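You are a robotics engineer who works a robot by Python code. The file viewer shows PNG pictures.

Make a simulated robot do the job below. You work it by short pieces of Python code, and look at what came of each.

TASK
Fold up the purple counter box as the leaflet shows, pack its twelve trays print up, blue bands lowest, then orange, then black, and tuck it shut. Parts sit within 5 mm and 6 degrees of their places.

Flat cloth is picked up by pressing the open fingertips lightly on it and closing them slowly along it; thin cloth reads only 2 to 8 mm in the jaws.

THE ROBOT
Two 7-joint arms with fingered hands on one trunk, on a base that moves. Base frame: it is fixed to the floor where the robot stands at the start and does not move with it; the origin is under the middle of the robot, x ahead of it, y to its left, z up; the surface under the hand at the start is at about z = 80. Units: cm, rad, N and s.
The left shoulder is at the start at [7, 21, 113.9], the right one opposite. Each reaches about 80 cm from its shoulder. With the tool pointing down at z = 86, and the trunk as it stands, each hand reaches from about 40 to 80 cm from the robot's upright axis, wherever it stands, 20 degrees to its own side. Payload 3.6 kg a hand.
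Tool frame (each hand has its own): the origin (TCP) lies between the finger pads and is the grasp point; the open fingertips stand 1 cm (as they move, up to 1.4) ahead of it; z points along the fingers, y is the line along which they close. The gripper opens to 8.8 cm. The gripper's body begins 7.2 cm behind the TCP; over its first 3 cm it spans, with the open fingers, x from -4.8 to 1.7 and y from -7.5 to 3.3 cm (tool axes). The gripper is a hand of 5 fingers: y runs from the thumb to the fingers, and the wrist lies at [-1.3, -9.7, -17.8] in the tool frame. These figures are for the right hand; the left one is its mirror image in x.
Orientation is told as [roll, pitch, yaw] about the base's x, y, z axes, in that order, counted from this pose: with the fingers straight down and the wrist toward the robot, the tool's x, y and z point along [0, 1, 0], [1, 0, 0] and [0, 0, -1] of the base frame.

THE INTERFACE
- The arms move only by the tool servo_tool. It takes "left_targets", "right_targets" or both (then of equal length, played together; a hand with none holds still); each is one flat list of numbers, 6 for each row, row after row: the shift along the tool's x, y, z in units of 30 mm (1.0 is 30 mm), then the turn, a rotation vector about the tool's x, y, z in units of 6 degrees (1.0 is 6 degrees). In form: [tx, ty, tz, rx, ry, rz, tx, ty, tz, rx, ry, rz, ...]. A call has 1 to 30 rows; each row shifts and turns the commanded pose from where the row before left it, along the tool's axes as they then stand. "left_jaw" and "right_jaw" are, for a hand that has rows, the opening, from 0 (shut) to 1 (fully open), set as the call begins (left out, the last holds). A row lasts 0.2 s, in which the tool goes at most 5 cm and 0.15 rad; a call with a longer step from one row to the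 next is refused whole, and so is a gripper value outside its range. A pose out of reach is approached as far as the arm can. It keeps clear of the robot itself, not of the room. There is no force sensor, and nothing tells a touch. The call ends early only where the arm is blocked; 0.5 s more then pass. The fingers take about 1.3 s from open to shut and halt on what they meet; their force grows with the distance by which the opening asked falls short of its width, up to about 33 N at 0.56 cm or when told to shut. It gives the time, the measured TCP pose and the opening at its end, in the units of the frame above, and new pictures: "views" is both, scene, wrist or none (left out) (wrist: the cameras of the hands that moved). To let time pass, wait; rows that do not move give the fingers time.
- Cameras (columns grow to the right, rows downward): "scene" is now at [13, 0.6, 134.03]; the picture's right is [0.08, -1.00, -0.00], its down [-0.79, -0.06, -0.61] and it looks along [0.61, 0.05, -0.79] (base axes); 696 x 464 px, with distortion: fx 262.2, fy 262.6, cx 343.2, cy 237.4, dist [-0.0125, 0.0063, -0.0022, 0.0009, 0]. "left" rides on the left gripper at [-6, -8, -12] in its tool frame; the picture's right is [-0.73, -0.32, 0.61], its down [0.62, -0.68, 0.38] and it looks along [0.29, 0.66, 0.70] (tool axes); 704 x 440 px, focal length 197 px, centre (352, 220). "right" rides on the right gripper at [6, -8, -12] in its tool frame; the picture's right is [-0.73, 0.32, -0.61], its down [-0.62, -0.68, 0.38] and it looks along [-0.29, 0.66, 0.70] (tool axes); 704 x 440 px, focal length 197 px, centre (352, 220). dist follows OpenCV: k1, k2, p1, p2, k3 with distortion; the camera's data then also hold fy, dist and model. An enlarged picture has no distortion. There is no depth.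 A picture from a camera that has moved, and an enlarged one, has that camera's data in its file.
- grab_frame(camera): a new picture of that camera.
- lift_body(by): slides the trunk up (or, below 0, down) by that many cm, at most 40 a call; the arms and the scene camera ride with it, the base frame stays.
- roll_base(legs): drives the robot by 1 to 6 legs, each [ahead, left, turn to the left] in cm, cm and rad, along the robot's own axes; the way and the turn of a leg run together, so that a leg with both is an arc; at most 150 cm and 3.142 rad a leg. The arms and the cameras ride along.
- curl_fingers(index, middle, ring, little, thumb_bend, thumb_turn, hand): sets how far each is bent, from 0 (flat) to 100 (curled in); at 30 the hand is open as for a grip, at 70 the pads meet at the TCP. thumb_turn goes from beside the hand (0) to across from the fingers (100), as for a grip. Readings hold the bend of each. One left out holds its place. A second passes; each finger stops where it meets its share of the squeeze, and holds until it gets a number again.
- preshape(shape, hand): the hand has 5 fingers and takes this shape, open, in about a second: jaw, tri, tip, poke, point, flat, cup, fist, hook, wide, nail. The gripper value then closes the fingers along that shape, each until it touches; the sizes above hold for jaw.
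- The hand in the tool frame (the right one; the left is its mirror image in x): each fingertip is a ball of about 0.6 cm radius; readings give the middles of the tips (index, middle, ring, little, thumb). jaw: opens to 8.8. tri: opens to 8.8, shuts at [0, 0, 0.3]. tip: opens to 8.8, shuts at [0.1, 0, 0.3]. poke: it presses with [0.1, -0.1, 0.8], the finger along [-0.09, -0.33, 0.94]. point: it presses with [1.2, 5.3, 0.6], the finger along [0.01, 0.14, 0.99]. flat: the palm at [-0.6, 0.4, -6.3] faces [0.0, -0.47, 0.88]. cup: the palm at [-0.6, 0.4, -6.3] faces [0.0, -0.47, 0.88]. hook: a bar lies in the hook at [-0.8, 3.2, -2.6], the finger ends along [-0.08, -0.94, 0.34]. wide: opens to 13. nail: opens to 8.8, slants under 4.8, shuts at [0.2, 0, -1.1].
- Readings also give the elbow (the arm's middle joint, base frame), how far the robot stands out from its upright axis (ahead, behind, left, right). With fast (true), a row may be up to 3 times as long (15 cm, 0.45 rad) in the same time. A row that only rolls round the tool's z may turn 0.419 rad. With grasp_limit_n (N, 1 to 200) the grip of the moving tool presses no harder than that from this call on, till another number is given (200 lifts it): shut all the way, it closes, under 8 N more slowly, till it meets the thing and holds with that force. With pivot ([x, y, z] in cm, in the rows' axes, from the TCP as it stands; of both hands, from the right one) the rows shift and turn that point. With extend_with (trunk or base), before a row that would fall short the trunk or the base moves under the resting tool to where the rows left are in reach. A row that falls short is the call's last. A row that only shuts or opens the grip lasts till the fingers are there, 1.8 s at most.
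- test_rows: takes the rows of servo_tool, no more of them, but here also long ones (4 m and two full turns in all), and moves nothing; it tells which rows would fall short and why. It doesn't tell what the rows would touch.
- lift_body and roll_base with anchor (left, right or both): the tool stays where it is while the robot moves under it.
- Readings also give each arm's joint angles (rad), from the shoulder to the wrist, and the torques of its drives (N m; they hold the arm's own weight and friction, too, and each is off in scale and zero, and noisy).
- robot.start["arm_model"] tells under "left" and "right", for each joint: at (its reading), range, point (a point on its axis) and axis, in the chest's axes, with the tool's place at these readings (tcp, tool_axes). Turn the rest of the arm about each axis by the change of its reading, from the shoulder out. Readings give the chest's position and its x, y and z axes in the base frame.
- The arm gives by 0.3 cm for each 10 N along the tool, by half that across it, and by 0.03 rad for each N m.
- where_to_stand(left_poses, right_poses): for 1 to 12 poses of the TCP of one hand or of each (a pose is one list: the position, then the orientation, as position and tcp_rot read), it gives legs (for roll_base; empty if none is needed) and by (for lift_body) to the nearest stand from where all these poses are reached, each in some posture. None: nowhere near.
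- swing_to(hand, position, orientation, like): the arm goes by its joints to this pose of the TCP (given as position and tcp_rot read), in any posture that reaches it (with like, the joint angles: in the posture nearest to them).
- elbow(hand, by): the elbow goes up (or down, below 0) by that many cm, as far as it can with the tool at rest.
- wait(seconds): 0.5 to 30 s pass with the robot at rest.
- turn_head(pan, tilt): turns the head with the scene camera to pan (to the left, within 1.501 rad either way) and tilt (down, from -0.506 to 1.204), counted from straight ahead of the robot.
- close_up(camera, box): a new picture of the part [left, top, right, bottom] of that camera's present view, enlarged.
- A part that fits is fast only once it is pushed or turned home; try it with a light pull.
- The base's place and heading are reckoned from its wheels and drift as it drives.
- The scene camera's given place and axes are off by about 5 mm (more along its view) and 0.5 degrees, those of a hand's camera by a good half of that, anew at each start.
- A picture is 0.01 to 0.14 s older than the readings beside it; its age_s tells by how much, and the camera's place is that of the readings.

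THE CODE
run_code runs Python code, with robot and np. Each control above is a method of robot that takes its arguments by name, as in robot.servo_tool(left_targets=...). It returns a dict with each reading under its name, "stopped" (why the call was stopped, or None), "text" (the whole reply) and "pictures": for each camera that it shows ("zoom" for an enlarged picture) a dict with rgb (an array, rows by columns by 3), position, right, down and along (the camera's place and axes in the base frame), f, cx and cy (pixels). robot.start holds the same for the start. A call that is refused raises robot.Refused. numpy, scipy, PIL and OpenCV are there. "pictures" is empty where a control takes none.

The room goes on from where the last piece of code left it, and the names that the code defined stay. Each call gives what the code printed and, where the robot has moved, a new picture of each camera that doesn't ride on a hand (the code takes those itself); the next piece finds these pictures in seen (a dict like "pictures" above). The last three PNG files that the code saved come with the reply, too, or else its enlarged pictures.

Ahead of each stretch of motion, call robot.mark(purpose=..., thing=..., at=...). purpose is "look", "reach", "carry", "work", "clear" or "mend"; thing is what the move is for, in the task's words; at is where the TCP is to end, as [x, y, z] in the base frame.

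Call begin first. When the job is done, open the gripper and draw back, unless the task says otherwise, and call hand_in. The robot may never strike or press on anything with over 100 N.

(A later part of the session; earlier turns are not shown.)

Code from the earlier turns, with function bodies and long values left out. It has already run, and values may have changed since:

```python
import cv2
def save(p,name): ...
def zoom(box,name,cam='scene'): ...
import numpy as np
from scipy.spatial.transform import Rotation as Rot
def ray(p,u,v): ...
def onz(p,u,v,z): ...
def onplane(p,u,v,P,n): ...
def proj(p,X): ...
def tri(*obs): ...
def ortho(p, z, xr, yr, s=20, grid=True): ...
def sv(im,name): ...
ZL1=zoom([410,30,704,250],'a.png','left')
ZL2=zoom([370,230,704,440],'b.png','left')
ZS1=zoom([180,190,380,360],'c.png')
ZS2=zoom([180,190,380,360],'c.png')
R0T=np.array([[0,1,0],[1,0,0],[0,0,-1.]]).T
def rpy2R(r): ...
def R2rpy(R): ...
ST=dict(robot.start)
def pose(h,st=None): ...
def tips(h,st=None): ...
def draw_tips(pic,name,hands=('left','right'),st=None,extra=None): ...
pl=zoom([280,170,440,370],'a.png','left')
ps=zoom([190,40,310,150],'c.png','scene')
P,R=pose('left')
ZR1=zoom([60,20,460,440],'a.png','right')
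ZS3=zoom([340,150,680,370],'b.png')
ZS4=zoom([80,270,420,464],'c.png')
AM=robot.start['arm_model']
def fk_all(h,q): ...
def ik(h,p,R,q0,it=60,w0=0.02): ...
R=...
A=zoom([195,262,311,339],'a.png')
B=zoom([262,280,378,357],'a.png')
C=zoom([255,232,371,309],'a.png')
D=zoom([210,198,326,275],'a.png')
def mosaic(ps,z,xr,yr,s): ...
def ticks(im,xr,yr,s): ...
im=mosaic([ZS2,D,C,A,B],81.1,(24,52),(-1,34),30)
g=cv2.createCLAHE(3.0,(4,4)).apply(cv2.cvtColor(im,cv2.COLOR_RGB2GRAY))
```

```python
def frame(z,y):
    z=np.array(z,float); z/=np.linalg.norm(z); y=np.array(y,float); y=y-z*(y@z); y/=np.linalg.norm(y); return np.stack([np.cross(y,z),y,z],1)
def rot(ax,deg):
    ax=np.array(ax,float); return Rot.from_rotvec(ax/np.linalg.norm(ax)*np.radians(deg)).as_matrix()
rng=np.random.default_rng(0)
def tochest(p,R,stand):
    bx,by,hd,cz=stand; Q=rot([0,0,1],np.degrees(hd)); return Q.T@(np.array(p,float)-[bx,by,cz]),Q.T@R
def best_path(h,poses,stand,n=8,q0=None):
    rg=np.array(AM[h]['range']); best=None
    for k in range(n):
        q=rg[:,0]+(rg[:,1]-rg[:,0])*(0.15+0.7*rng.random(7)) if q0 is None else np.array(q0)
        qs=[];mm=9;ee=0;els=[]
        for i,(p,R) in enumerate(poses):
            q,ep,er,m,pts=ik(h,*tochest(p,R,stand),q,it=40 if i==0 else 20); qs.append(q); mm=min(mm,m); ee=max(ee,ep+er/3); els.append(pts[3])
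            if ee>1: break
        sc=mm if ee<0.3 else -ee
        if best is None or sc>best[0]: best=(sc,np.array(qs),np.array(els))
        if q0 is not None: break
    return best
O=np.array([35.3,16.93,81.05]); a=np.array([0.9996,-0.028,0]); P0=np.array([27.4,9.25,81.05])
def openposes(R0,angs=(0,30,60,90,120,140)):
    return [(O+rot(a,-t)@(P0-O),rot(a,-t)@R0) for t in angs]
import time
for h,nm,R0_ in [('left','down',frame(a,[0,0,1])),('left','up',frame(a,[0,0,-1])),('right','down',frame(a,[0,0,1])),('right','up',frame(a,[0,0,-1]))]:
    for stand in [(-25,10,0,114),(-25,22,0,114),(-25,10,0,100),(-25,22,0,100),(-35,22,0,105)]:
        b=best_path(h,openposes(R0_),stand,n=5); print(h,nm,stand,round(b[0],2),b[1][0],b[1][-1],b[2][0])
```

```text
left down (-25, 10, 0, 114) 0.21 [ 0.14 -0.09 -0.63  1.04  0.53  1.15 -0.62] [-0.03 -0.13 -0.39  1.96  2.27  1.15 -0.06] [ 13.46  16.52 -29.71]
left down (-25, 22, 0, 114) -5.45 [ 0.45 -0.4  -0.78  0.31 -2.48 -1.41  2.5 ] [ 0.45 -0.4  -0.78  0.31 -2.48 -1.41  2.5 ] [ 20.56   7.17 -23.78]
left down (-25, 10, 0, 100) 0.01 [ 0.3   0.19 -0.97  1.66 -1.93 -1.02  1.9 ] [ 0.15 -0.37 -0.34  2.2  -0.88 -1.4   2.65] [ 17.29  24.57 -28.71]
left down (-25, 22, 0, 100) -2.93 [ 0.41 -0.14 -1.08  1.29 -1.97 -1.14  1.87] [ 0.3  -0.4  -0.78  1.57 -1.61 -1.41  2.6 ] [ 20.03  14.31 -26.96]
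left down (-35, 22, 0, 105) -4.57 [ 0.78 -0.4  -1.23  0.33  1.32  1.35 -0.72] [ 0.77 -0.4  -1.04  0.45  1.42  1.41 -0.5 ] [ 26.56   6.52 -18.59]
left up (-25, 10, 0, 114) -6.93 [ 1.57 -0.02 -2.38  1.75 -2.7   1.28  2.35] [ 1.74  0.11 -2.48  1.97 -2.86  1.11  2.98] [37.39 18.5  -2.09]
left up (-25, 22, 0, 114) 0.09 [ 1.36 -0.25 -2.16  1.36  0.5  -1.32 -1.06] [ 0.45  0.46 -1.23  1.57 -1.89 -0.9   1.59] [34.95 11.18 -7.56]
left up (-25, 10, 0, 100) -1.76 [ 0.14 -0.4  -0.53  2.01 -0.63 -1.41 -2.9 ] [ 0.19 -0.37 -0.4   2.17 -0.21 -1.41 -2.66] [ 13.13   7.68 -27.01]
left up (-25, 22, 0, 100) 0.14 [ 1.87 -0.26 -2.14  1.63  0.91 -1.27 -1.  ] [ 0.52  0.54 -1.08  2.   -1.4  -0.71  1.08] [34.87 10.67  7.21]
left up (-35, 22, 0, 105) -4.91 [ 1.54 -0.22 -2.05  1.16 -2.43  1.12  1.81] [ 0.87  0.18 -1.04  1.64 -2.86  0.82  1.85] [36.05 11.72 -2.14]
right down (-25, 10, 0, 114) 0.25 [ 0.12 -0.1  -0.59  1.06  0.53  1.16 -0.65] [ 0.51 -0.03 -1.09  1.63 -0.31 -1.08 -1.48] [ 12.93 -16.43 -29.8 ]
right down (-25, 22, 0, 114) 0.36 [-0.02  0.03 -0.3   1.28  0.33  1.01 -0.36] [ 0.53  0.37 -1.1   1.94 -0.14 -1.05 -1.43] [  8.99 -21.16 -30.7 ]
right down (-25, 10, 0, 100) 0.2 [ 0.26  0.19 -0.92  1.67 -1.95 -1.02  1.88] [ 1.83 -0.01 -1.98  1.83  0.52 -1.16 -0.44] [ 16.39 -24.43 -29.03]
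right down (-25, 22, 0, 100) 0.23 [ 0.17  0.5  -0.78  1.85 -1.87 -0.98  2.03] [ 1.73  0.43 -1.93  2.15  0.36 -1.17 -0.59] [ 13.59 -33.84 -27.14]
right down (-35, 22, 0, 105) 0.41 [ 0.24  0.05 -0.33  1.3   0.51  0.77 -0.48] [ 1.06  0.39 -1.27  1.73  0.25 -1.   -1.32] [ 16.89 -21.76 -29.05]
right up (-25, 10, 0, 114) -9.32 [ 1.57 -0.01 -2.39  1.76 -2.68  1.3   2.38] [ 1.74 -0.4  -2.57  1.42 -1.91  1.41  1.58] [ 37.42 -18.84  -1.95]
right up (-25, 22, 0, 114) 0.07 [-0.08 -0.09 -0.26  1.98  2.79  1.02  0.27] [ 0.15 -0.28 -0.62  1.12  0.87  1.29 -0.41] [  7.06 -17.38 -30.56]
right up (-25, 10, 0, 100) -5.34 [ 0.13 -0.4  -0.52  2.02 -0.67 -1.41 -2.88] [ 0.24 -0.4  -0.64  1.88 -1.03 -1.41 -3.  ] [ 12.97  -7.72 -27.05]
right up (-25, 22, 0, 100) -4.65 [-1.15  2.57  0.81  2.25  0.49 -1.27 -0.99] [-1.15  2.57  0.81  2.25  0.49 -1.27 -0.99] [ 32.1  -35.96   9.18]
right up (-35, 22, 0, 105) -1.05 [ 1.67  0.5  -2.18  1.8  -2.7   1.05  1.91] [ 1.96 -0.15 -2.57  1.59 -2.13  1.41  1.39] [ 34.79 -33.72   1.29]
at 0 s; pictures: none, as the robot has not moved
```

```python
P0=np.array([27.4,8.4,81.05])
def dirv(yaw,el): 
    y,e=np.radians([yaw,el]); return np.array([np.cos(e)*np.cos(y),np.cos(e)*np.sin(y),np.sin(e)])
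for stand in [(-22,8,0,114),(-22,8,0,106),(-22,14,0,106),(-16,8,0,114),(-16,14,0,108),(-28,10,0,106),(-22,2,0,110)]:
    for psi in (0,-15):
        b=best_path('left',openposes(frame(dirv(psi-1.6,0),[0,0,1]),(0,30,60,90,125)),stand,n=7); print(stand,psi,round(b[0],2),b[1][0],b[1][-1],b[2][0])
    Rt=rot([0,0,1],30)@rot([0,1,0],-20)@R0T
    b=best_path('right',[(np.array([40,22,97.5]),Rt)],stand,n=5); print('   right top',round(b[0],2),b[1][0],b[2][0])
```

```text
(-22, 8, 0, 114) 0 0.25 [ 0.03 -0.05 -0.62  1.18  0.5   1.13 -0.63] [-0.12 -0.13 -0.43  2.05  2.05  1.14 -0.18] [ 10.12  17.79 -30.43]
(-22, 8, 0, 114) -15 0.26 [ 0.09  0.13 -0.74  1.25  0.52  1.05 -0.42] [-0.09 -0.14 -0.48  1.88  1.74  1.15  0.24] [ 11.71  22.94 -30.33]
   right top 0.47 [ 1.73  0.06 -1.9   1.35 -2.33  0.7  -1.84] [ 37.28 -20.28   4.11]
(-22, 8, 0, 106) 0 0.15 [-0.01  0.03 -0.67  1.56  0.67  0.9  -0.86] [-0.04 -0.24 -0.43  2.21  2.09  1.26 -0.46] [  8.88  20.12 -30.7 ]
(-22, 8, 0, 106) -15 0.2 [ 0.09  0.24 -0.78  1.61  0.75  0.84 -0.67] [-0.03 -0.2  -0.49  2.07  1.81  1.21 -0.05] [ 11.45  26.27 -29.97]
   right top 0.48 [ 1.85  0.08 -1.81  1.34 -2.11  0.77 -2.02] [ 36.51 -20.73   7.99]
(-22, 14, 0, 106) 0 0.09 [ 0.13 -0.02 -0.88  1.41  0.84  1.05 -1.03] [-0.01 -0.31 -0.57  2.08  1.94  1.32 -0.36] [ 12.76  18.04 -30.05]
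(-22, 14, 0, 106) -15 0.11 [ 0.15  0.11 -0.88  1.49  0.78  0.88 -0.77] [ 0.01 -0.29 -0.6   1.92  1.68  1.29  0.03] [ 13.37  22.18 -30.05]
   right top 0.46 [ 1.62  0.29 -1.48  1.51  0.88 -0.95  0.91] [ 36.94 -26.94   1.77]
(-16, 8, 0, 114) 0 0.25 [-0.16 -0.03 -0.61  1.35  0.41  1.13 -0.64] [-0.32 -0.11 -0.5   2.2   1.96  1.13 -0.16] [  4.42  18.31 -30.58]
(-16, 8, 0, 114) -15 0.26 [-0.16  0.06 -0.57  1.41  0.25  1.   -0.33] [-0.29 -0.13 -0.53  2.03  1.64  1.14  0.26] [  4.43  21.46 -30.7 ]
   right top 0.41 [ 1.55  0.17 -1.64  1.63  0.62 -1.01  1.26] [ 37.47 -23.24  -0.85]
(-16, 14, 0, 108) 0 0.13 [-0.07 -0.04 -0.84  1.48  0.65  1.07 -0.97] [-0.24 -0.27 -0.67  2.21  1.82  1.27 -0.29] [  6.75  17.68 -30.61]
(-16, 14, 0, 108) -15 0.14 [-0.01  0.13 -0.89  1.57  0.67  0.94 -0.77] [-0.21 -0.27 -0.68  2.04  1.56  1.26  0.1 ] [  8.46  22.79 -30.69]
   right top 0.41 [ 1.69  0.36 -1.62  1.78  0.79 -1.    1.19] [ 36.31 -29.05   3.39]
(-28, 10, 0, 106) 0 0.14 [ 0.23 -0.   -0.75  1.31  0.82  0.98 -0.88] [ 0.16 -0.25 -0.4   1.98  2.12  1.27 -0.39] [ 15.8   18.91 -29.35]
(-28, 10, 0, 106) -15 0.17 [ 0.36  0.22 -0.96  1.38  0.97  0.95 -0.71] [ 0.17 -0.23 -0.46  1.83  1.85  1.24  0.01] [ 19.04  25.3  -27.91]
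   right top 0.42 [ 1.51  0.02 -1.27  1.05  0.87 -0.92  0.59] [ 37.47 -18.98  -1.03]
(-22, 2, 0, 110) 0 0.28 [-0.1   0.03 -0.46  1.5   0.43  0.91 -0.55] [-0.11 -0.11 -0.27  2.22  2.26  1.14 -0.42] [  6.43  20.77 -30.79]
(-22, 2, 0, 110) -15 0.32 [-0.12  0.05 -0.32  1.52  0.05  0.82 -0.04] [-0.11 -0.08 -0.35  2.08  1.92  1.09  0.03] [  5.96  21.6  -30.77]
   right top 0.3 [ 1.53 -0.1  -1.48  1.13  0.75 -0.93  0.94] [ 36.97 -15.08  -0.84]
at 0 s; pictures: none, as the robot has not moved
```

```python
from scipy.spatial.transform import Slerp
from scipy.interpolate import PchipInterpolator, CubicSpline
CMD={h:pose(h) for h in ('left','right')}
LOG=[]
def upd(r,reset=()):
    for k,v in r.items():
        if k not in ('pictures','text'): ST[k]=v
    for h in reset: CMD[h]=pose(h)
    for c,p in (r.get('pictures') or {}).items(): LOG.append((c,p,dict(ST)))
    if r.get('stopped'): print('STOPPED:',r['stopped'])
    return r
def stand_now():
    c=ST['chest position']; return (c[0],c[1],ST['robot x, y, heading'][2],c[2])
def show(*hs):
    for h in hs or ('left','right'):
        p,R=pose(h); pc,Rc=CMD[h]
        print(h,'p',p,'z',R[:,2],'y',R[:,1],'err',p-pc,'%.1fdeg'%np.degrees(Rot.from_matrix(R@Rc.T).magnitude()),'gap',ST[h+'_finger_gap'],'q',np.array(ST[h+'_joint angles']))
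def dense(start,wps,smooth=True):
    ps=[start[0]]+[np.array(w[0],float) for w in wps]; Rs=[start[1]]+[w[1] for w in wps]
    d=[max(np.linalg.norm(ps[i+1]-ps[i]),Rot.from_matrix(Rs[i+1]@Rs[i].T).magnitude()*20,1e-3) for i in range(len(ps)-1)]
    s=np.r_[0,np.cumsum(d)]; u=np.linspace(0,s[-1],400)
    P=(PchipInterpolator(s,np.array(ps))(u) if smooth and len(ps)>2 else np.stack([np.interp(u,s,np.array(ps)[:,k]) for k in range(3)],1))
    return P,Slerp(s,Rot.from_matrix(np.array(Rs)))(np.clip(u,0,s[-1]))
def sample(start,wps,v=3.0,w=0.12,n=None,smooth=True,ease=True):
    P,RR=dense(start,wps,smooth)
    c=np.maximum(np.linalg.norm(np.diff(P,axis=0),axis=1)/v,(RR[1:]*RR[:-1].inv()).magnitude()/w); c=np.r_[0,np.cumsum(c)]+np.arange(400)*1e-9
    if n is None: n=max(1,int(np.ceil(c[-1]+(1.0 if ease and c[-1]>2 else 0))))
    wt=np.ones(n)
    if ease and n>=4: wt[0]=0.55; wt[-1]=0.45
    t=np.cumsum(wt)/wt.sum()*c[-1]; idx=np.clip(np.interp(t,c,np.arange(400)),0,399)
    Pn=np.stack([np.interp(idx,np.arange(400),P[:,k]) for k in range(3)],1); Rn=Slerp(np.arange(400),RR)(idx).as_matrix()
    return list(zip(Pn,Rn))
def torows(start,poses):
    p,R=start; out=[]
    for p2,R2 in poses:
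        out+=list(R.T@(p2-p)/3.0)+list(Rot.from_matrix(R.T@R2).as_rotvec()/np.radians(6)); p,R=p2,R2
    return [float(x) for x in out]
def play(paths,jaw=None,views=None,**kw):
    n=max(len(v) for v in paths.values())
    paths={h:list(v)+[v[-1]]*(n-len(v)) for h,v in paths.items()}
    k=int(np.ceil(n/30)); cuts=np.linspace(0,n,k+1).round().astype(int)
    for i in range(k):
        a={h+'_targets':torows(CMD[h],v[cuts[i]:cuts[i+1]]) for h,v in paths.items()}
        if jaw and i==0: a.update({h+'_jaw':float(j) for h,j in jaw.items()})
        if views and i==k-1: a['views']=views
        r=robot.servo_tool(**a,**kw); upd(r)
        for h,v in paths.items(): CMD[h]=v[cuts[i+1]-1]
        if r['stopped']:
            print(r['text'][:600])
            for h in paths: CMD[h]=pose(h)
            return r
    return r
def go(h,wps,v=3.0,w=0.12,jaw=None,views=None,smooth=True,n=None,**kw):
    return play({h:sample(CMD[h],wps,v,w,n=n,smooth=smooth)},None if jaw is None else {h:jaw},views,**kw)
def grip(h,j,n=1,**kw): return play({h:[CMD[h]]*n},{h:j},**kw)
def test(h,wps,n=None,start=None):
    ps=sample(CMD[h],wps,n=n or min(30,max(4,3*len(wps))),ease=False)
    r=robot.test_rows(**{h+'_targets':torows(CMD[h],ps)}); print(r['text'][:700]); return r
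def mark(purpose,thing,at): robot.mark(purpose=purpose,thing=thing,at=[float(x) for x in at])
def pic(c):
    p=robot.grab_frame(camera=c)['pictures'][c]; LOG.append((c,p,dict(ST))); return p
stand=(-19,5,0,113.9)
Rp=frame(dirv(-1.6-8,0),[0,0,1]); Pp=P0-Rp[:,2]*9
b=best_path('left',[(Pp,Rp)]+openposes(Rp,(0,30,60,90,125)),stand,q0=[0,0,-0.6,1.4,0.4,1,-0.5]); print(b)
q1=b[1][0]; q0=np.array(ST['left_joint angles'])
for t in np.linspace(0,1,11):
    p,R,pts,_=fk_all('left',q0+(q1-q0)*t); print(round(t,1),p+[-19,5,113.9],R[:,2],pts[5]+[-19,5,113.9])
```

```text
(np.float64(0.3143725105248767), array([[-0.36,  0.13, -0.54,  1.58,  0.29,  1.08, -0.44],
       [-0.1 ,  0.07, -0.55,  1.38,  0.37,  1.03, -0.43],
       [-0.13, -0.03, -0.55,  1.48,  0.62,  1.09, -0.26],
       [-0.16, -0.07, -0.56,  1.67,  0.96,  1.1 , -0.14],
       [-0.19, -0.08, -0.54,  1.88,  1.37,  1.1 , -0.07],
       [-0.23, -0.08, -0.42,  2.1 ,  1.91,  1.09,  0.02]]), array([[ -1.65,  23.6 , -29.51],
       [  6.23,  21.64, -30.78],
       [  5.29,  18.68, -30.66],
       [  4.28,  17.29, -30.46],
       [  3.37,  16.98, -30.33],
       [  2.47,  17.53, -30.29]]))
0.0 [ 32.84  24.34 112.73] [ 0. -0. -1.] [ 23.08  25.57 130.48]
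0.1 [ 36.06  17.55 108.38] [ 0.07 -0.09 -0.99] [ 25.84  23.01 125.04]
0.2 [ 37.54  10.77 104.38] [ 0.14 -0.23 -0.96] [ 27.61  20.64 119.06]
0.3 [ 37.62   4.74 101.12] [ 0.19 -0.41 -0.89] [ 28.35  18.54 112.75]
0.4 [36.87  0.15 98.7 ] [ 0.25 -0.59 -0.77] [ 28.03  16.78 106.26]
0.5 [35.75 -2.51 96.79] [ 0.34 -0.72 -0.6 ] [26.65 15.39 99.72]
0.6 [34.44 -3.02 94.82] [ 0.46 -0.79 -0.41] [24.16 14.4  93.22]
0.7 [32.66 -1.52 92.23] [ 0.61 -0.76 -0.23] [20.49 13.82 86.9 ]
0.8 [29.81  1.57 88.82] [ 0.77 -0.63 -0.1 ] [15.5  13.6  80.94]
0.9 [25.24  5.61 84.85] [ 0.91 -0.42 -0.03] [ 9.08 13.72 75.63]
1.0 [18.53  9.9  81.05] [ 0.99 -0.17 -0.  ] [ 1.2  14.11 71.37]
at 0 s; pictures: none, as the robot has not moved
```

```python
mark('reach','purple counter box',[33,24.4,112.5])
r=upd(robot.roll_base(legs=[[-19,5,0]]),reset=('left','right')); print(r['text'])
Pp=P0-Rp[:,2]*9
test('left',[(np.array([20,15,95.]),Slerp([0,1],Rot.from_matrix([CMD['left'][1],Rp]))(0.55).as_matrix()),(Pp,Rp),(P0,Rp)]+openposes(Rp,(30,60,90,125)),n=28)
```

```text
time: 2.0
left_position: [33.25, 24.29, 112.54]
left_tcp_rot: [-0.002, -0.001, -0.002]
left_finger_gap: 8.79
left_shape: jaw
left_bend: [30.0, 30.0, 30.0, 30.0, 30.0, 97.0]
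left_fingertips: [[-0.49, 4.98, 0.27], [0.92, 5.01, 0.3], [2.24, 5.0, -0.05], [3.63, 4.81, -1.58], [0.0, -4.96, 0.11]]
left_joint angles: [2.082, 0.915, -1.663, 1.923, 1.422, -1.414, 1.026]
left_joint torques: [9.27, -3.21, 5.27, -2.55, -0.57, 0.46, 0.04]
left_elbow: [6.85, 48.62, 124.2]
right_position: [23.12, -16.47, 112.59]
right_tcp_rot: [0.001, 0.0, -0.004]
right_finger_gap: 8.73
right_shape: jaw
right_bend: [30.0, 30.0, 30.0, 30.0, 30.0, 97.0]
right_fingertips: [[0.5, 4.92, 0.18], [-0.96, 4.96, 0.31], [-2.25, 5.02, 0.07], [-3.59, 4.83, -1.58], [0.01, -5.02, 0.08]]
right_joint angles: [-0.106, 2.285, 0.515, 2.285, 1.752, -0.979, 1.096]
right_joint torques: [4.71, 4.36, 4.39, -2.79, -0.25, 0.46, -0.02]
right_elbow: [-7.37, -38.19, 134.62]
trunk travel left (down, up): [-67.5, 26.5]
robot x, y, heading: [-18.71, 5.03, -0.003]
stands out: [58.6, 26.7, 50.2, 50.8]
chest position: [-18.81, 5.13, 113.95]
chest axes: [[1.0, -0.003, -0.0009], [0.003, 1.0, -0.0002], [0.0009, 0.0002, 1.0]]
head pan, tilt: [0.079, 0.908]
left hand would fall short: row 3, 4, 5, 6, 7, 8, 9, 10, 11, 12, 13, 14, 15, 16, 17, 18, 19, 20, 21, 22, 23, 24, 25, 26, 27, 28 (row 3: joint 4 at its end (1 is at the shoulder); short by 1.2 cm and 0.035 rad; the last pose is in reach with the trunk moved by -5.0 cm; with extend_with the robot looks for a place from which the rows are in reach)
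left fingertips at the last pose, as now bent (base frame): [[28.0, 26.5, 85.9], [28.3, 25.8, 84.7], [28.2, 25.0, 83.6], [26.8, 24.0, 82.4], [27.8, 18.1, 91.2]]
at 2 s; pictures: scene
```

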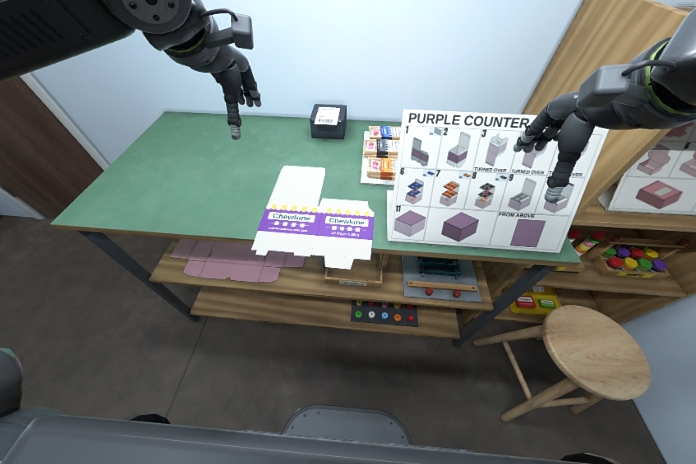

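```python
WR={'left':np.array([1.3,-9.7,-17.8]),'right':np.array([-1.3,-9.7,-17.8])}
def byw(h,w,R): return (np.array(w,float)-R@WR[h],R)
def sl(Ra,Rb,t): return Slerp([0,1],Rot.from_matrix([Ra,Rb]))(t).as_matrix()
Ra=CMD['left'][1]
W1=[byw('left',[20,23,110],sl(Ra,Rp,0.45)),byw('left',[14,19,93],sl(Ra,Rp,0.83)),byw('left',[4,15,80],Rp),(Pp,Rp)]
test('left',W1+[(P0,Rp)]+openposes(Rp,(30,60,90,125)),n=30)
A1=zoom([240,160,390,275],'a.png')
im=ortho(A1,81.1,(22,66),(-2,35),22,grid=False); sv(ticks(im,(22,66),(-2,35),22),'b.png')
```

```text
left hand would fall short: row 27, 28, 29, 30 (row 27: joint 6, 7 at its end (1 is at the shoulder); short by 1.4 cm and 0.175 rad; the last pose is in reach with the trunk moved by -5.0 cm; with extend_with the robot looks for a place from which the rows are in reach)
left fingertips at the last pose, as now bent (base frame): [[28.0, 26.5, 85.9], [28.3, 25.8, 84.7], [28.2, 25.0, 83.6], [26.7, 24.0, 82.4], [27.8, 18.1, 91.2]]
at 2 s; pictures: scene, a.png, b.png
```

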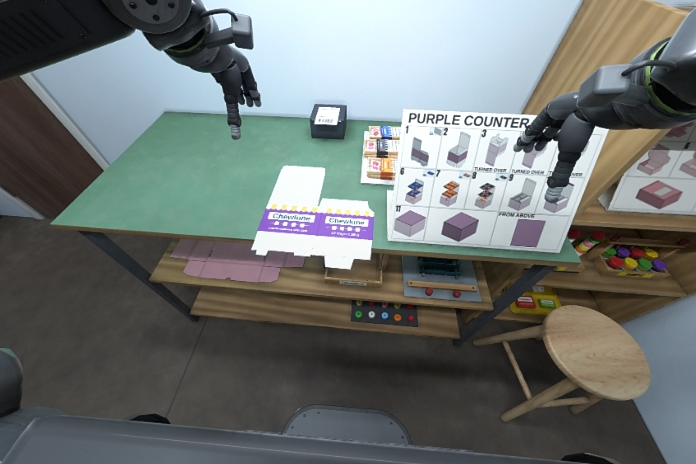

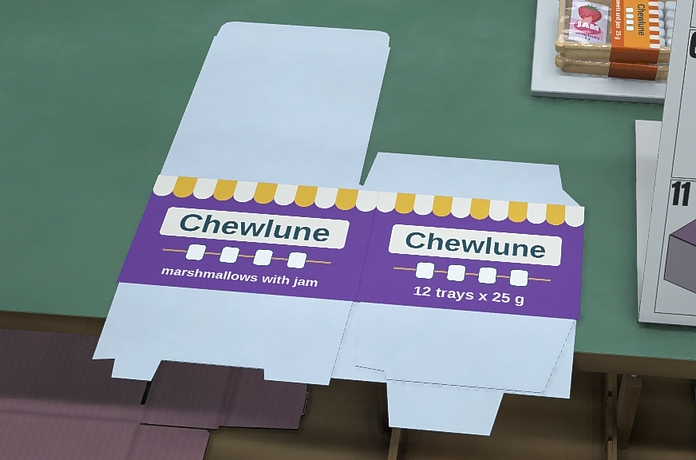

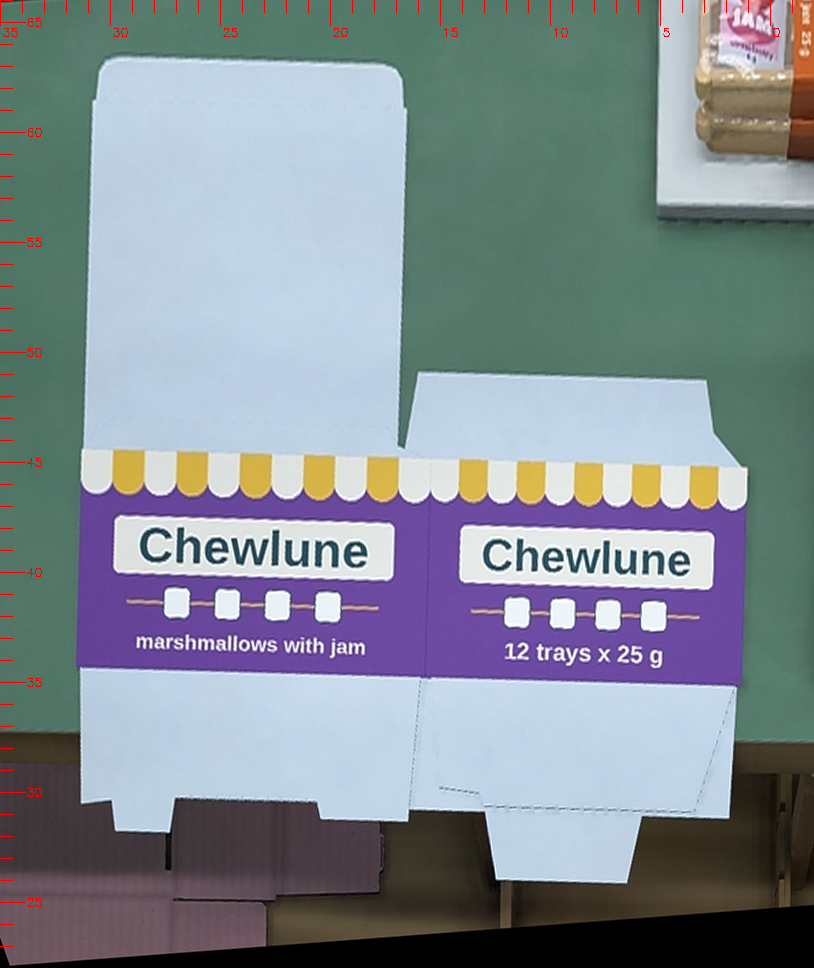

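```python
def handpts(h,p,R):
    sx=1 if h=='right' else -1
    L=np.array([[0,-5.5,0.5],[0.5,5.5,0.6],[-2.3,5.5,0.5],[-4.2,5,-1.6],[0,0,0],[7.5,-9,-12],[-4.8,3,-8],[1.7,3,-8],[-1.3,-11,-14]],float)*[sx,1,1]
    return p+L@R.T
def clear_env(X):
    X=np.atleast_2d(X)
    def box(lo,hi): return np.linalg.norm(np.maximum(np.maximum(np.array(lo)-X,X-np.array(hi)),0),axis=1)
    t=box([32.3,-48,0],[95,76,81.2]); c=box([25.8,0.8,80.8],[64,32,81.3])
    e=np.array([14.8,0,25.6]); n=np.linalg.norm(e); e=e/n; d=X-[34.5,0,81.8]; s=np.clip(d@e,0,n); q=np.array([34.5,0,81.8])+s[:,None]*e; q[:,1]=np.clip(X[:,1],-43,-2.5)
    return t.min(),c.min(),np.linalg.norm(X-q,axis=1).min()
def swingcheck(h,q1,env=clear_env,q0=None,verbose=False):
    q0=np.array(ST[h+'_joint angles']) if q0 is None else q0; s=stand_now(); Q=rot([0,0,1],np.degrees(s[2])); c=np.array([s[0],s[1],s[3]]); out=[]
    for t in np.linspace(0,1,21):
        p,R,pts,_=fk_all(h,q0+(q1-q0)*t); p=Q@p+c; R=Q@R; out.append(env(handpts(h,p,R)))
        if verbose and round(t*20)%2==0: print(round(t,1),p,R[:,2],np.array(out[-1]))
    return np.min(out,0)
for P in ([18.5,9.9,81],[17,11,88],[18,13,93],[15,12,86],[19,15,96]):
    for q00 in ([0,0,-0.6,1.4,0.4,1,-0.5],):
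        q,ep,er,m,pts=ik('left',*tochest(P,Rp,stand_now()),q00); print(P,q,round(m,2),swingcheck('left',q))
```

```text
[18.5, 9.9, 81] [-0.37  0.12 -0.53  1.58  0.27  1.08 -0.43] 0.33 [3.48 0.06 3.3 ]
[17, 11, 88] [-0.41  0.31 -0.65  1.92  0.51  0.95 -0.68] 0.46 [9.89 5.32 6.12]
[18, 13, 93] [-0.41  0.39 -0.62  2.12  0.65  0.83 -0.79] 0.39 [12.97  9.08  8.23]
[15, 12, 86] [-0.48  0.3  -0.6   1.87  0.43  1.02 -0.59] 0.39 [8.79 4.25 5.58]
[19, 15, 96] [-0.43  0.41 -0.53  2.23  0.72  0.72 -0.8 ] 0.29 [14.81 11.15  9.58]
at 2 s; pictures: none, as the robot has not moved
```

```python
def swing(h,P,R,like):
    r=upd(robot.swing_to(hand=h,position=[float(x) for x in P],orientation=[float(x) for x in R2rpy(R)],like=[float(x) for x in like]))
    CMD[h]=(np.array(P,float),R) if not r['stopped'] else pose(h); return r
P0=np.array([27.35,8.55,81.05]); O=np.array([35.25,17.1,81.05])
Pp=P0-Rp[:,2]*6.5
mark('reach','purple counter box',Pp)
r=swing('left',[18,12.5,91],Rp,[-0.41,0.35,-0.63,2.03,0.58,0.88,-0.74]); show('left')
r=go('left',[(np.array([18.8,10.8,84]),Rp),(Pp,Rp)],jaw=0.6,views='wrist'); show('left'); print(ST['left_fingertips'],ST['left_bend'])
L1=r['pictures']['left']; draw_tips(L1,'a.png',['left'],extra=[[25.95,12.5,81.05],[25.85,6.5,81.05],[28.9,1.85,81.05],[34.85,1.35,81.05]])
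```

```text
code19:8: UserWarning: Gimbal lock detected. Setting third angle to zero since it is not possible to uniquely determine all angles.
  r=swing('left',[18,12.5,91],Rp,[-0.41,0.35,-0.63,2.03,0.58,0.88,-0.74]); show('left')
Traceback (most recent call last):
  File "code19", line 8, in <module>
    r=swing('left',[18,12.5,91],Rp,[-0.41,0.35,-0.63,2.03,0.58,0.88,-0.74]); show('left')
  File "code19", line 3, in swing
    r=upd(robot.swing_to(hand=h,position=[float(x) for x in P],orientation=[float(x) for x in R2rpy(R)],like=[float(x) for x in like]))
          ~~~~~~~~~~~~~~^^^^^^^^^^^^^^^^^^^^^^^^^^^^^^^^^^^^^^^^^^^^^^^^^^^^^^^^^^^^^^^^^^^^^^^^^^^^^^^^^^^^^^^^^^^^^^^^^^^^^^^^^^^^^^
Refused: it found no way there; nothing moved
at 2 s; pictures: scene
```

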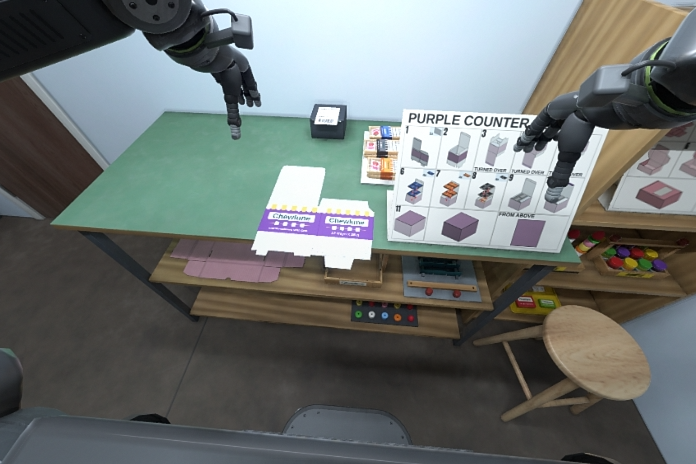

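```python
import warnings; warnings.filterwarnings('ignore')
def swingdev(h,q1,q0=None):
    q0=np.array(ST[h+'_joint angles']) if q0 is None else q0
    P=np.array([fk_all(h,q0+(q1-q0)*t)[0] for t in np.linspace(0,1,21)]); d=P[-1]-P[0]
    s=np.clip((P-P[0])@d/(d@d),0,1); return round(float(np.linalg.norm(P-P[0]-s[:,None]*d,axis=1).max()),1), round(float(min(P[0,2],P[-1,2])-P[:,2].min()),1), P[:,1].min()+stand_now()[1]
for P,Rr in (([18,12.5,91],Rp),([22,12,92],Rp),([24,8,94],Rp),([22,5,92],Rp),([24,12,94],rot([0,0,1],-20)@Rp),([22,8,92],rot([0,0,1],-25)@Rp),([24,10,94],sl(Ra,Rp,0.8)),([22,8,92],rot([1,0,0],-30)@Rp)):
    for q00 in ([0,0,-0.6,1.4,0.4,1,-0.5],[0.2,0.6,-1.2,2,1.2,1,-1]):
        q,ep,er,m,pts=ik('left',*tochest(P,Rr,stand_now()),q00); print(P,q,round(m,2),swingcheck('left',q),swingdev('left',q))
```

```text
[18, 12.5, 91] [-0.4   0.36 -0.63  2.04  0.6   0.87 -0.74] 0.47 [11.88  7.39  7.39] (18.4, 0.0, np.float64(-2.9843293458586997))
[18, 12.5, 91] [-0.35  0.43 -0.71  2.04  0.71  0.93 -0.83] 0.47 [11.42  7.32  7.54] (17.6, 0.0, np.float64(-2.269722325260722))
[22, 12, 92] [-0.31  0.3  -0.59  2.    0.63  0.78 -0.73] 0.51 [10.54  6.16  7.57] (17.9, 0.0, np.float64(-3.654577717039806))
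[22, 12, 92] [-0.21  0.42 -0.72  2.    0.83  0.88 -0.89] 0.51 [10.56  6.16  7.8 ] (16.4, 0.0, np.float64(-2.4467694960436424))
[24, 8, 94] [-0.2   0.21 -0.66  1.98  0.7   0.71 -0.87] 0.53 [10.69  7.32  7.93] (15.5, 0.0, np.float64(-6.27521773736376))
[24, 8, 94] [-0.09  0.34 -0.81  1.98  0.93  0.84 -1.04] 0.53 [10.69  7.32  8.02] (14.1, 0.0, np.float64(-5.080236404336644))
[22, 5, 92] [-0.21  0.18 -0.76  1.9   0.67  0.82 -0.9 ] 0.58 [10.82  6.16  6.85] (14.2, 0.0, np.float64(-7.49362396712158))
[22, 5, 92] [-0.13  0.25 -0.85  1.9   0.81  0.89 -1.01] 0.53 [10.82  6.16  6.88] (13.4, 0.0, np.float64(-6.810356804164216))
[24, 12, 94] [-0.16  0.51 -0.57  2.02  0.56  0.64 -0.29] 0.49 [10.52  7.33  7.73] (14.0, 0.0, np.float64(1.0535024926353644))
[24, 12, 94] [ 0.04  0.71 -0.86  2.02  0.94  0.83 -0.59] 0.49 [10.37  7.33  8.53] (11.5, 0.0, np.float64(3.00962443047898))
[22, 8, 92] [-0.13  0.48 -0.68  1.96  0.49  0.69 -0.26] 0.55 [9.92 6.21 6.53] (12.8, 0.0, np.float64(-0.14318521363415027))
[22, 8, 92] [ 0.07  0.64 -0.95  1.96  0.84  0.84 -0.54] 0.55 [9.3  6.1  7.24] (10.9, 0.0, np.float64(1.286209820819252))
[24, 10, 94] [-0.39  0.06 -0.5   2.24  1.26  0.31 -1.47] 0.27 [12.07  7.92 11.4 ] (21.4, 0.0, np.float64(-9.069056729598728))
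[24, 10, 94] [-0.14  0.4  -0.78  2.24  1.57  0.73 -1.6 ] 0.27 [12.07  7.92 11.82] (17.2, 0.0, np.float64(-5.4519889805084025))
[22, 8, 92] [-0.27  0.03 -0.69  1.82  0.69  1.03 -0.5 ] 0.38 [11.54  6.83  6.91] (19.9, 0.0, np.float64(-9.172902678473921))
[22, 8, 92] [-0.27  0.03 -0.69  1.82  0.69  1.03 -0.5 ] 0.38 [11.54  6.83  6.91] (19.9, 0.0, np.float64(-9.171398236188832))
at 2 s; pictures: none, as the robot has not moved
```

```python
mark('reach','purple counter box',Pp)
Rs=rot([0,0,1],-20)@Rp
q,ep,er,m,pts=ik('left',*tochest([21.5,10,91.5],Rs,stand_now()),[0.07,0.64,-0.95,1.96,0.84,0.84,-0.54]); print(q,swingcheck('left',q),swingdev('left',q))
r=swing('left',[21.5,10,91.5],Rs,q); show('left')
r=go('left',[(np.array([20,10,85.5]),sl(Rs,Rp,0.6)),(Pp,Rp)],jaw=0.6,views='wrist'); show('left'); print(ST['left_fingertips'],ST['left_bend'])
L1=r['pictures']['left']; draw_tips(L1,'a.png',['left'],extra=[[25.95,12.5,81.05],[25.85,6.5,81.05],[28.9,1.85,81.05],[34.85,1.35,81.05]])
```

```text
[-0.08  0.6  -0.81  1.98  0.75  0.82 -0.52] [9.49 5.89 7.18] (12.7, 0.0, np.float64(1.2003212081608021))
Traceback (most recent call last):
  File "code21", line 5, in <module>
    r=swing('left',[21.5,10,91.5],Rs,q); show('left')
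  File "code19", line 3, in swing
    r=upd(robot.swing_to(hand=h,position=[float(x) for x in P],orientation=[float(x) for x in R2rpy(R)],like=[float(x) for x in like]))
          ~~~~~~~~~~~~~~^^^^^^^^^^^^^^^^^^^^^^^^^^^^^^^^^^^^^^^^^^^^^^^^^^^^^^^^^^^^^^^^^^^^^^^^^^^^^^^^^^^^^^^^^^^^^^^^^^^^^^^^^^^^^^
Refused: it found no way there; nothing moved
at 2 s; pictures: scene
```

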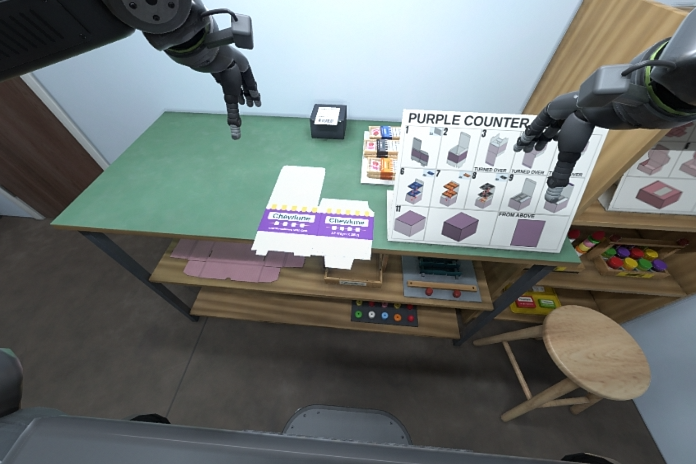

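```python
mark('reach','purple counter box',Pp)
r=go('left',W1[:2],v=3.5,w=0.14,views='wrist'); show('left'); print(ST['left_elbow'],ST['left_tcp_rot'],R2rpy(CMD['left'][1]))
L1=r['pictures']['left']; save(L1,'a.png')
```

```text
left p [33.51 14.82 97.52] z [ 0.95 -0.14 -0.26] y [ 0.26 -0.02  0.96] err [ 0.16 -0.17 -0.18] 0.1deg gap 8.8 q [ 1.02  0.81 -1.72  2.14 -1.06 -1.41  1.92]
[7.81, 46.24, 101.43] [-0.075, -1.303, -0.069] [-0.07 -1.3  -0.07]
at 5 s; pictures: scene, a.png
```

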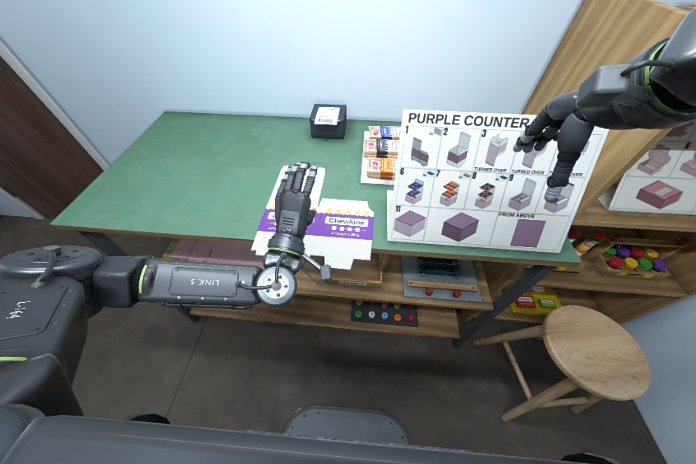

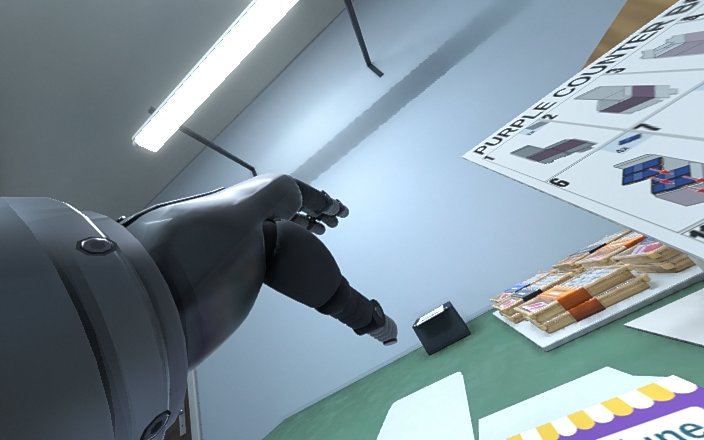

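```python
for P,Rr in (([18,12.5,91],Rp),([20,10,88],Rp),([21.5,10,91.5],Rs),([19,10,86],Rp)):
    q,ep,er,m,pts=ik('left',*tochest(P,Rr,stand_now()),[0,0,-0.6,1.4,0.4,1,-0.5]); print(P,q,round(m,2),swingcheck('left',q),swingdev('left',q))
swingcheck('left',q,verbose=True)
test('left',W1[2:]+[(P0,Rp)]+openposes(Rp,(30,60,90,125)),n=30)
print(robot.where_to_stand(left_poses=[[18,12.5,91]+[float(x) for x in R2rpy(Rp)]])['text'],R2rpy(Rp))
```

```text
[18, 12.5, 91] [-0.41  0.37 -0.63  2.05  0.61  0.87 -0.74] 0.47 [4.65 0.28 7.42] (18.7, 9.6, np.float64(-4.859720792414417))
[20, 10, 88] [-0.33  0.26 -0.65  1.87  0.54  0.91 -0.69] 0.5 [4.06 0.28 6.11] (17.1, 7.1, np.float64(-6.284978457589031))
[21.5, 10, 91.5] [-0.21  0.48 -0.64  1.99  0.51  0.72 -0.34] 0.53 [4.2  0.   6.85] (14.3, 9.7, np.float64(-1.9015533817665622))
[19, 10, 86] [-0.36  0.24 -0.63  1.8   0.47  0.97 -0.62] 0.45 [3.87 0.05 5.76] (16.8, 5.8, np.float64(-6.3130054906521105))
0.0 [33.29 14.98 97.74] [ 0.95 -0.14 -0.26] [11.1 11.  18.9]
0.1 [32.59 10.74 91.16] [ 0.86 -0.16 -0.49] [ 5.27  4.88 12.82]
0.2 [30.16  6.43 85.68] [ 0.74 -0.2  -0.64] [4.57 0.05 7.6 ]
0.3 [26.61  2.2  81.94] [ 0.62 -0.29 -0.73] [4.64 0.64 5.76]
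0.4 [22.77 -1.67 80.27] [ 0.51 -0.42 -0.75] [6.11 3.95 7.98]
0.5 [19.47 -4.7  80.62] [ 0.45 -0.57 -0.69] [ 9.9   7.84 11.7 ]
0.6 [17.41 -6.32 82.49] [ 0.44 -0.7  -0.55] [13.12 10.44 14.78]
0.7 [16.94 -5.95 84.99] [ 0.52 -0.77 -0.37] [15.52 10.39 16.97]
0.8 [17.76 -3.12 87.  ] [ 0.67 -0.72 -0.17] [14.4   8.51 16.6 ]
0.9 [18.94  2.31 87.52] [ 0.86 -0.52 -0.04] [12.97  6.49 15.93]
1.0 [19. 10. 86.] [ 0.99 -0.17  0.  ] [12.81  6.31 19.52]
left hand would fall short: row 26, 27, 28, 29, 30 (row 26: joint 6, 7 at its end (1 is at the shoulder); short by 0.9 cm and 0.122 rad; the last pose is in reach with the trunk moved by -5.0 cm; with extend_with the robot looks for a place from which the rows are in reach)
left fingertips at the last pose, as now bent (base frame): [[28.0, 26.7, 85.9], [28.3, 26.0, 84.8], [28.1, 25.2, 83.6], [26.7, 24.2, 82.5], [27.7, 18.3, 91.2]]
legs: []
by: 0.0 [-0.17 -1.57  0.  ]
at 5 s; pictures: scene
```

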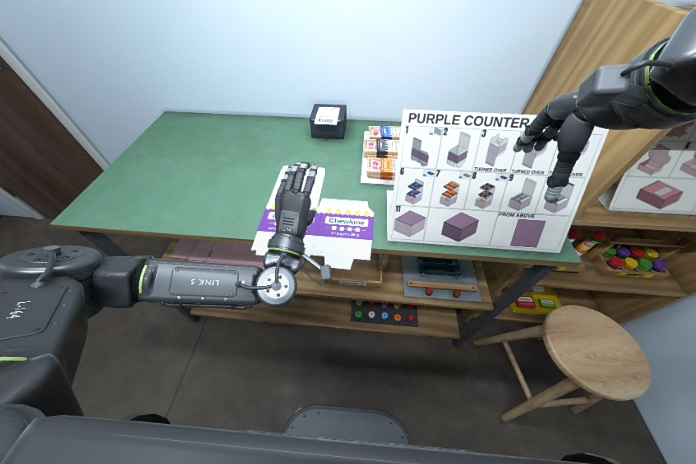

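```python
def tq(h,wps,n=30,shift=(0,0,0)):
    wps=[(np.array(p)+shift,R) for p,R in wps]
    ps=sample(CMD[h],wps,n=n,ease=False); t=robot.test_rows(**{h+'_targets':torows(CMD[h],ps)})['text']; return t.split('\n')[0][:230]
for psi in (0,8):
    Rq=frame(dirv(-1.6+psi,0),[0,0,1])
    for sh in ((0,0,0),(0,0,5),(0,0,9),(0,4,5),(4,0,5)):
        print(psi,sh,tq('left',[(np.array([22,11,90]),Rq),(P0-Rq[:,2]*6.5,Rq),(P0,Rq)]+openposes(Rq,(30,60,90,110,130)),shift=sh))
```

```text
0 (0, 0, 0) every row is in reach
0 (0, 0, 5) every row is in reach
0 (0, 0, 9) every row is in reach
0 (0, 4, 5) every row is in reach
0 (4, 0, 5) every row is in reach
8 (0, 0, 0) every row is in reach
8 (0, 0, 5) every row is in reach
8 (0, 0, 9) left hand would fall short: row 29, 30 (row 29: the arm would meet the robot's body; short by 1.0 cm and 0.122 rad; the last pose is in reach with the trunk moved by 5.0 cm; with extend_with the robot looks for a place from which 
8 (0, 4, 5) every row is in reach
8 (4, 0, 5) every row is in reach
at 5 s; pictures: scene
```

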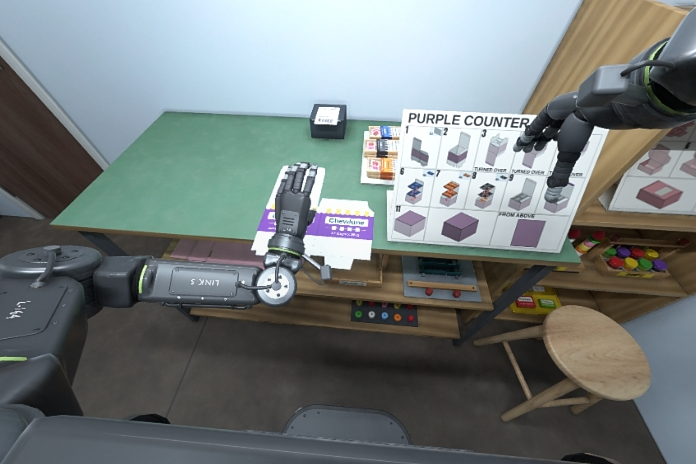

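```python
Rp=frame(dirv(0.5,0),[0,0,1]); Pp=P0-Rp[:,2]*5.5
mark('reach','purple counter box',Pp)
r=go('left',[(np.array([22.5,11,91]),Rp),(np.array([21,9,84]),Rp),(Pp,Rp)],jaw=0.5,views='wrist'); show('left'); print(ST['left_fingertips'],ST['left_bend'],ST['left_elbow'],ST['chest position'])
L1=r['pictures']['left']; draw_tips(L1,'a.png',['left'],extra=[[25.95,12.5,81.05],[25.85,6.5,81.05],[28.9,1.85,81.05],[34.85,1.35,81.05]])
```

```text
left p [22.01  8.57 80.95] z [ 1.    0.01 -0.  ] y [ 0. -0.  1.] err [ 0.16  0.07 -0.1 ] 0.2deg gap 4.38 q [ 0.02  0.28 -1.06  1.47 -2.21 -1.39  2.16]
[[-0.5, 2.82, 0.27], [0.96, 2.74, 0.25], [2.27, 2.84, 0.06], [3.56, 2.94, -1.04], [-0.03, -2.94, 0.23]] [50.0, 50.0, 50.0, 50.0, 50.0, 100.0] [-9.66, 32.26, 83.71] [-18.85, 5.15, 113.93]
at 8 s; pictures: scene, a.png
```

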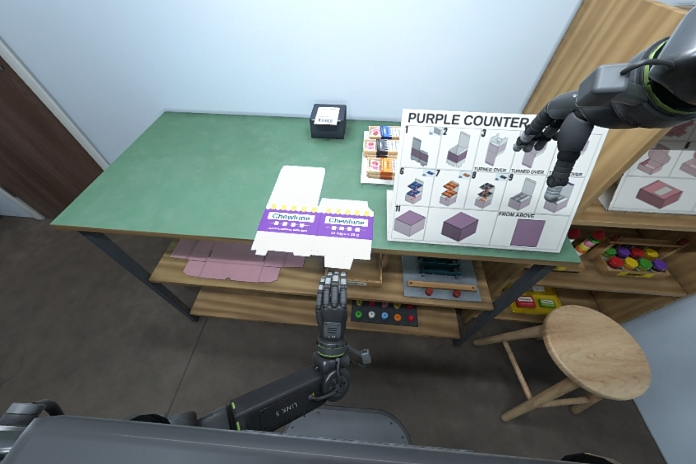

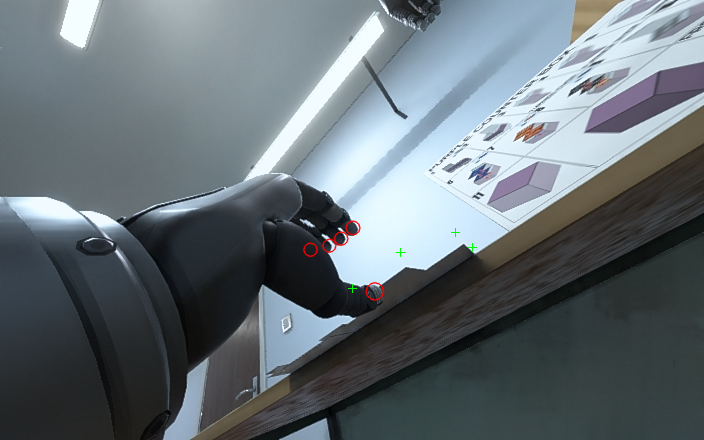

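```python
L2=zoom([320,200,500,350],'a.png','left'); draw_tips(L2,'a.png',['left'],extra=[[25.95,12.5,81.05],[25.85,6.5,81.05],[28.9,1.85,81.05],[34.85,1.35,81.05]])
S2=zoom([290,225,406,302],'b.png'); draw_tips(S2,'b.png',['left'],extra=[[25.95,12.5,81.05],[25.85,6.5,81.05],[28.9,1.85,81.05],[34.85,1.35,81.05]])
```

```text
at 8 s; pictures: a.png, b.png
```

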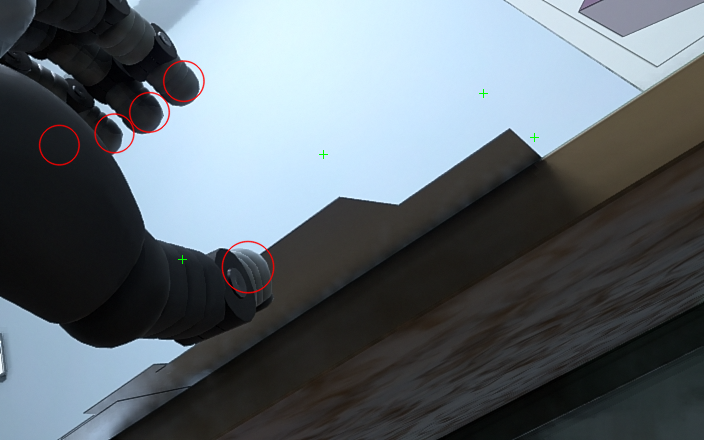

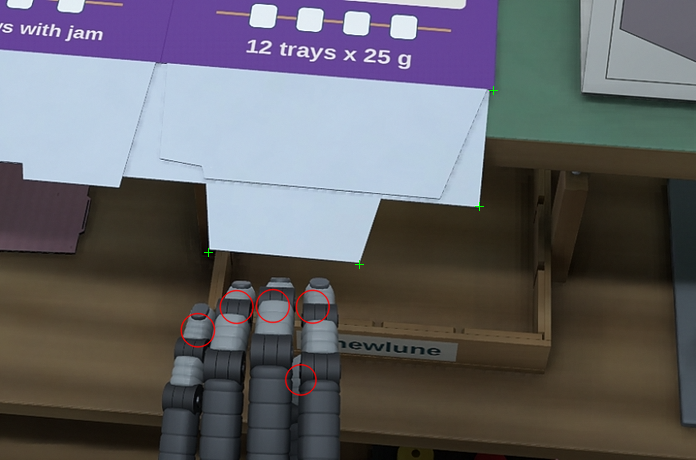

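```python
print(tri((L2,339,197),(S2,360,262)),tri((L2,398,205),(S2,381,199)),tri((L2,510,128),(S2,480,206)))
print(L2['position'],L2['age_s'],S2['position'])
for (u,v) in ((339,197),(398,205),(510,128)):
    for z in (80,80.5,81): print(z,onz(L2,u,v,z),end=' ')
    print()
a_=zoom([360,220,500,320],'a.png','left')
```

```text
(array([26.53,  6.72, 79.96]), [0.22, 0.22]) (array([29.65,  6.  , 79.92]), [0.19, 0.19]) (array([29.63,  1.84, 79.96]), [0.11, 0.11])
[10.1   2.59 72.94] 0.02 [ -6.04   5.62 134.01]
80 [26.64  6.97 80.  ] 80.5 [27.81  7.28 80.5 ] 81 [28.98  7.59 81.  ] 
80 [29.9   6.23 80.  ] 80.5 [31.31  6.49 80.5 ] 81 [32.71  6.75 81.  ] 
80 [29.76  1.94 80.  ] 80.5 [31.15  1.9  80.5 ] 81 [32.55  1.85 81.  ]
at 8 s; pictures: a.png
```

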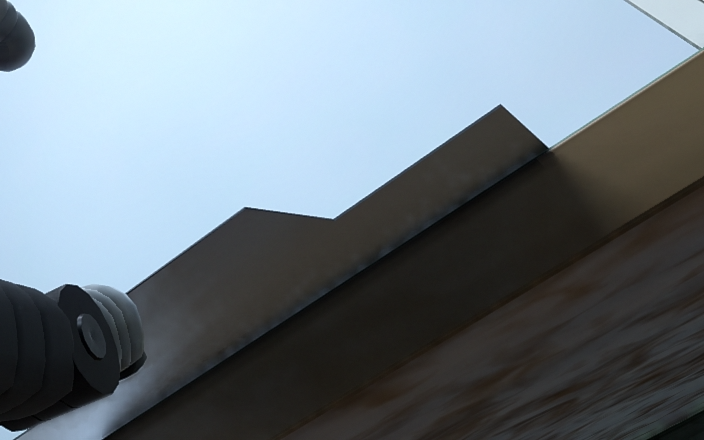

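```python
from scipy.optimize import least_squares
print([(i,c,p['rgb'].shape,st['time']) for i,(c,p,st) in enumerate(LOG)])
Lmid=[p for c,p,st in LOG if c=='left'][0]; Llast=[p for c,p,st in LOG if c=='left'][1]
def refine(p,u,v,w=4):
    g=cv2.cvtColor(np.asarray(p['rgb']).astype(np.uint8),cv2.COLOR_RGB2GRAY)
    c=cv2.cornerSubPix(g,np.array([[[u,v]]],np.float32),(w,w),(-1,-1),(3,30,0.01))[0,0]
    return (float(c[0]),float(c[1])) if np.hypot(c[0]-u,c[1]-v)<2.5 else (u,v)
OBS=[]   # cam,pic,stand,name,u,v
def add(cam,p,stand,**pts):
    for k,(u,v) in pts.items(): OBS.append((cam,p,stand,k,*refine(p,u,v)))
add('left',ZL2,0,c1=(414,79),c2=(244,162),c3=(508,116),c4=(112,286),c5=(420,383))
add('left',ZL1,0,c6=(317,418))
add('scene',ZS1,0,c1=(527,174),c2=(385,162),c3=(546,214),c4=(209,183),c5=(357,305),t1=(454,437),t2=(468,394),t3=(523,400),c6=(509,107))
add('scene',ZS3,0,TL=(84,35),BL=(55,333),BR=(486,374),TR=(633,66),FR=(540,403))
add('right',ZR1,0,TL=(200,79),BL=(91,272),BR=(333,399),TR=(471,314),FR=(349,421),c2=(70,122))
add('scene',A1,1,c1=(558,165),c2=(377,152),c3=(585,207),c4=(159,175),c5=(353,301),t1=(491,435),t2=(503,393),t3=(570,398),c6=(531,91))
add('left',Lmid,1,c1=(607,367),c2=(479,416),c3=(672,376),TL=(463,156),c6=(547,348))
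add('left',L2,1,t1=(339,197),t2=(398,205),t3=(510,128))
add('left',Llast,1,TL=(425,175))
S3=zoom([380,95,620,280],'a.png')
L3=zoom([400,0,704,250],'b.png','left')
```

```text
[(0, 'scene', (464, 696, 3), 2.0), (1, 'left', (440, 704, 3), 4.8), (2, 'left', (440, 704, 3), 8.3)]
at 8 s; pictures: a.png, b.png
```

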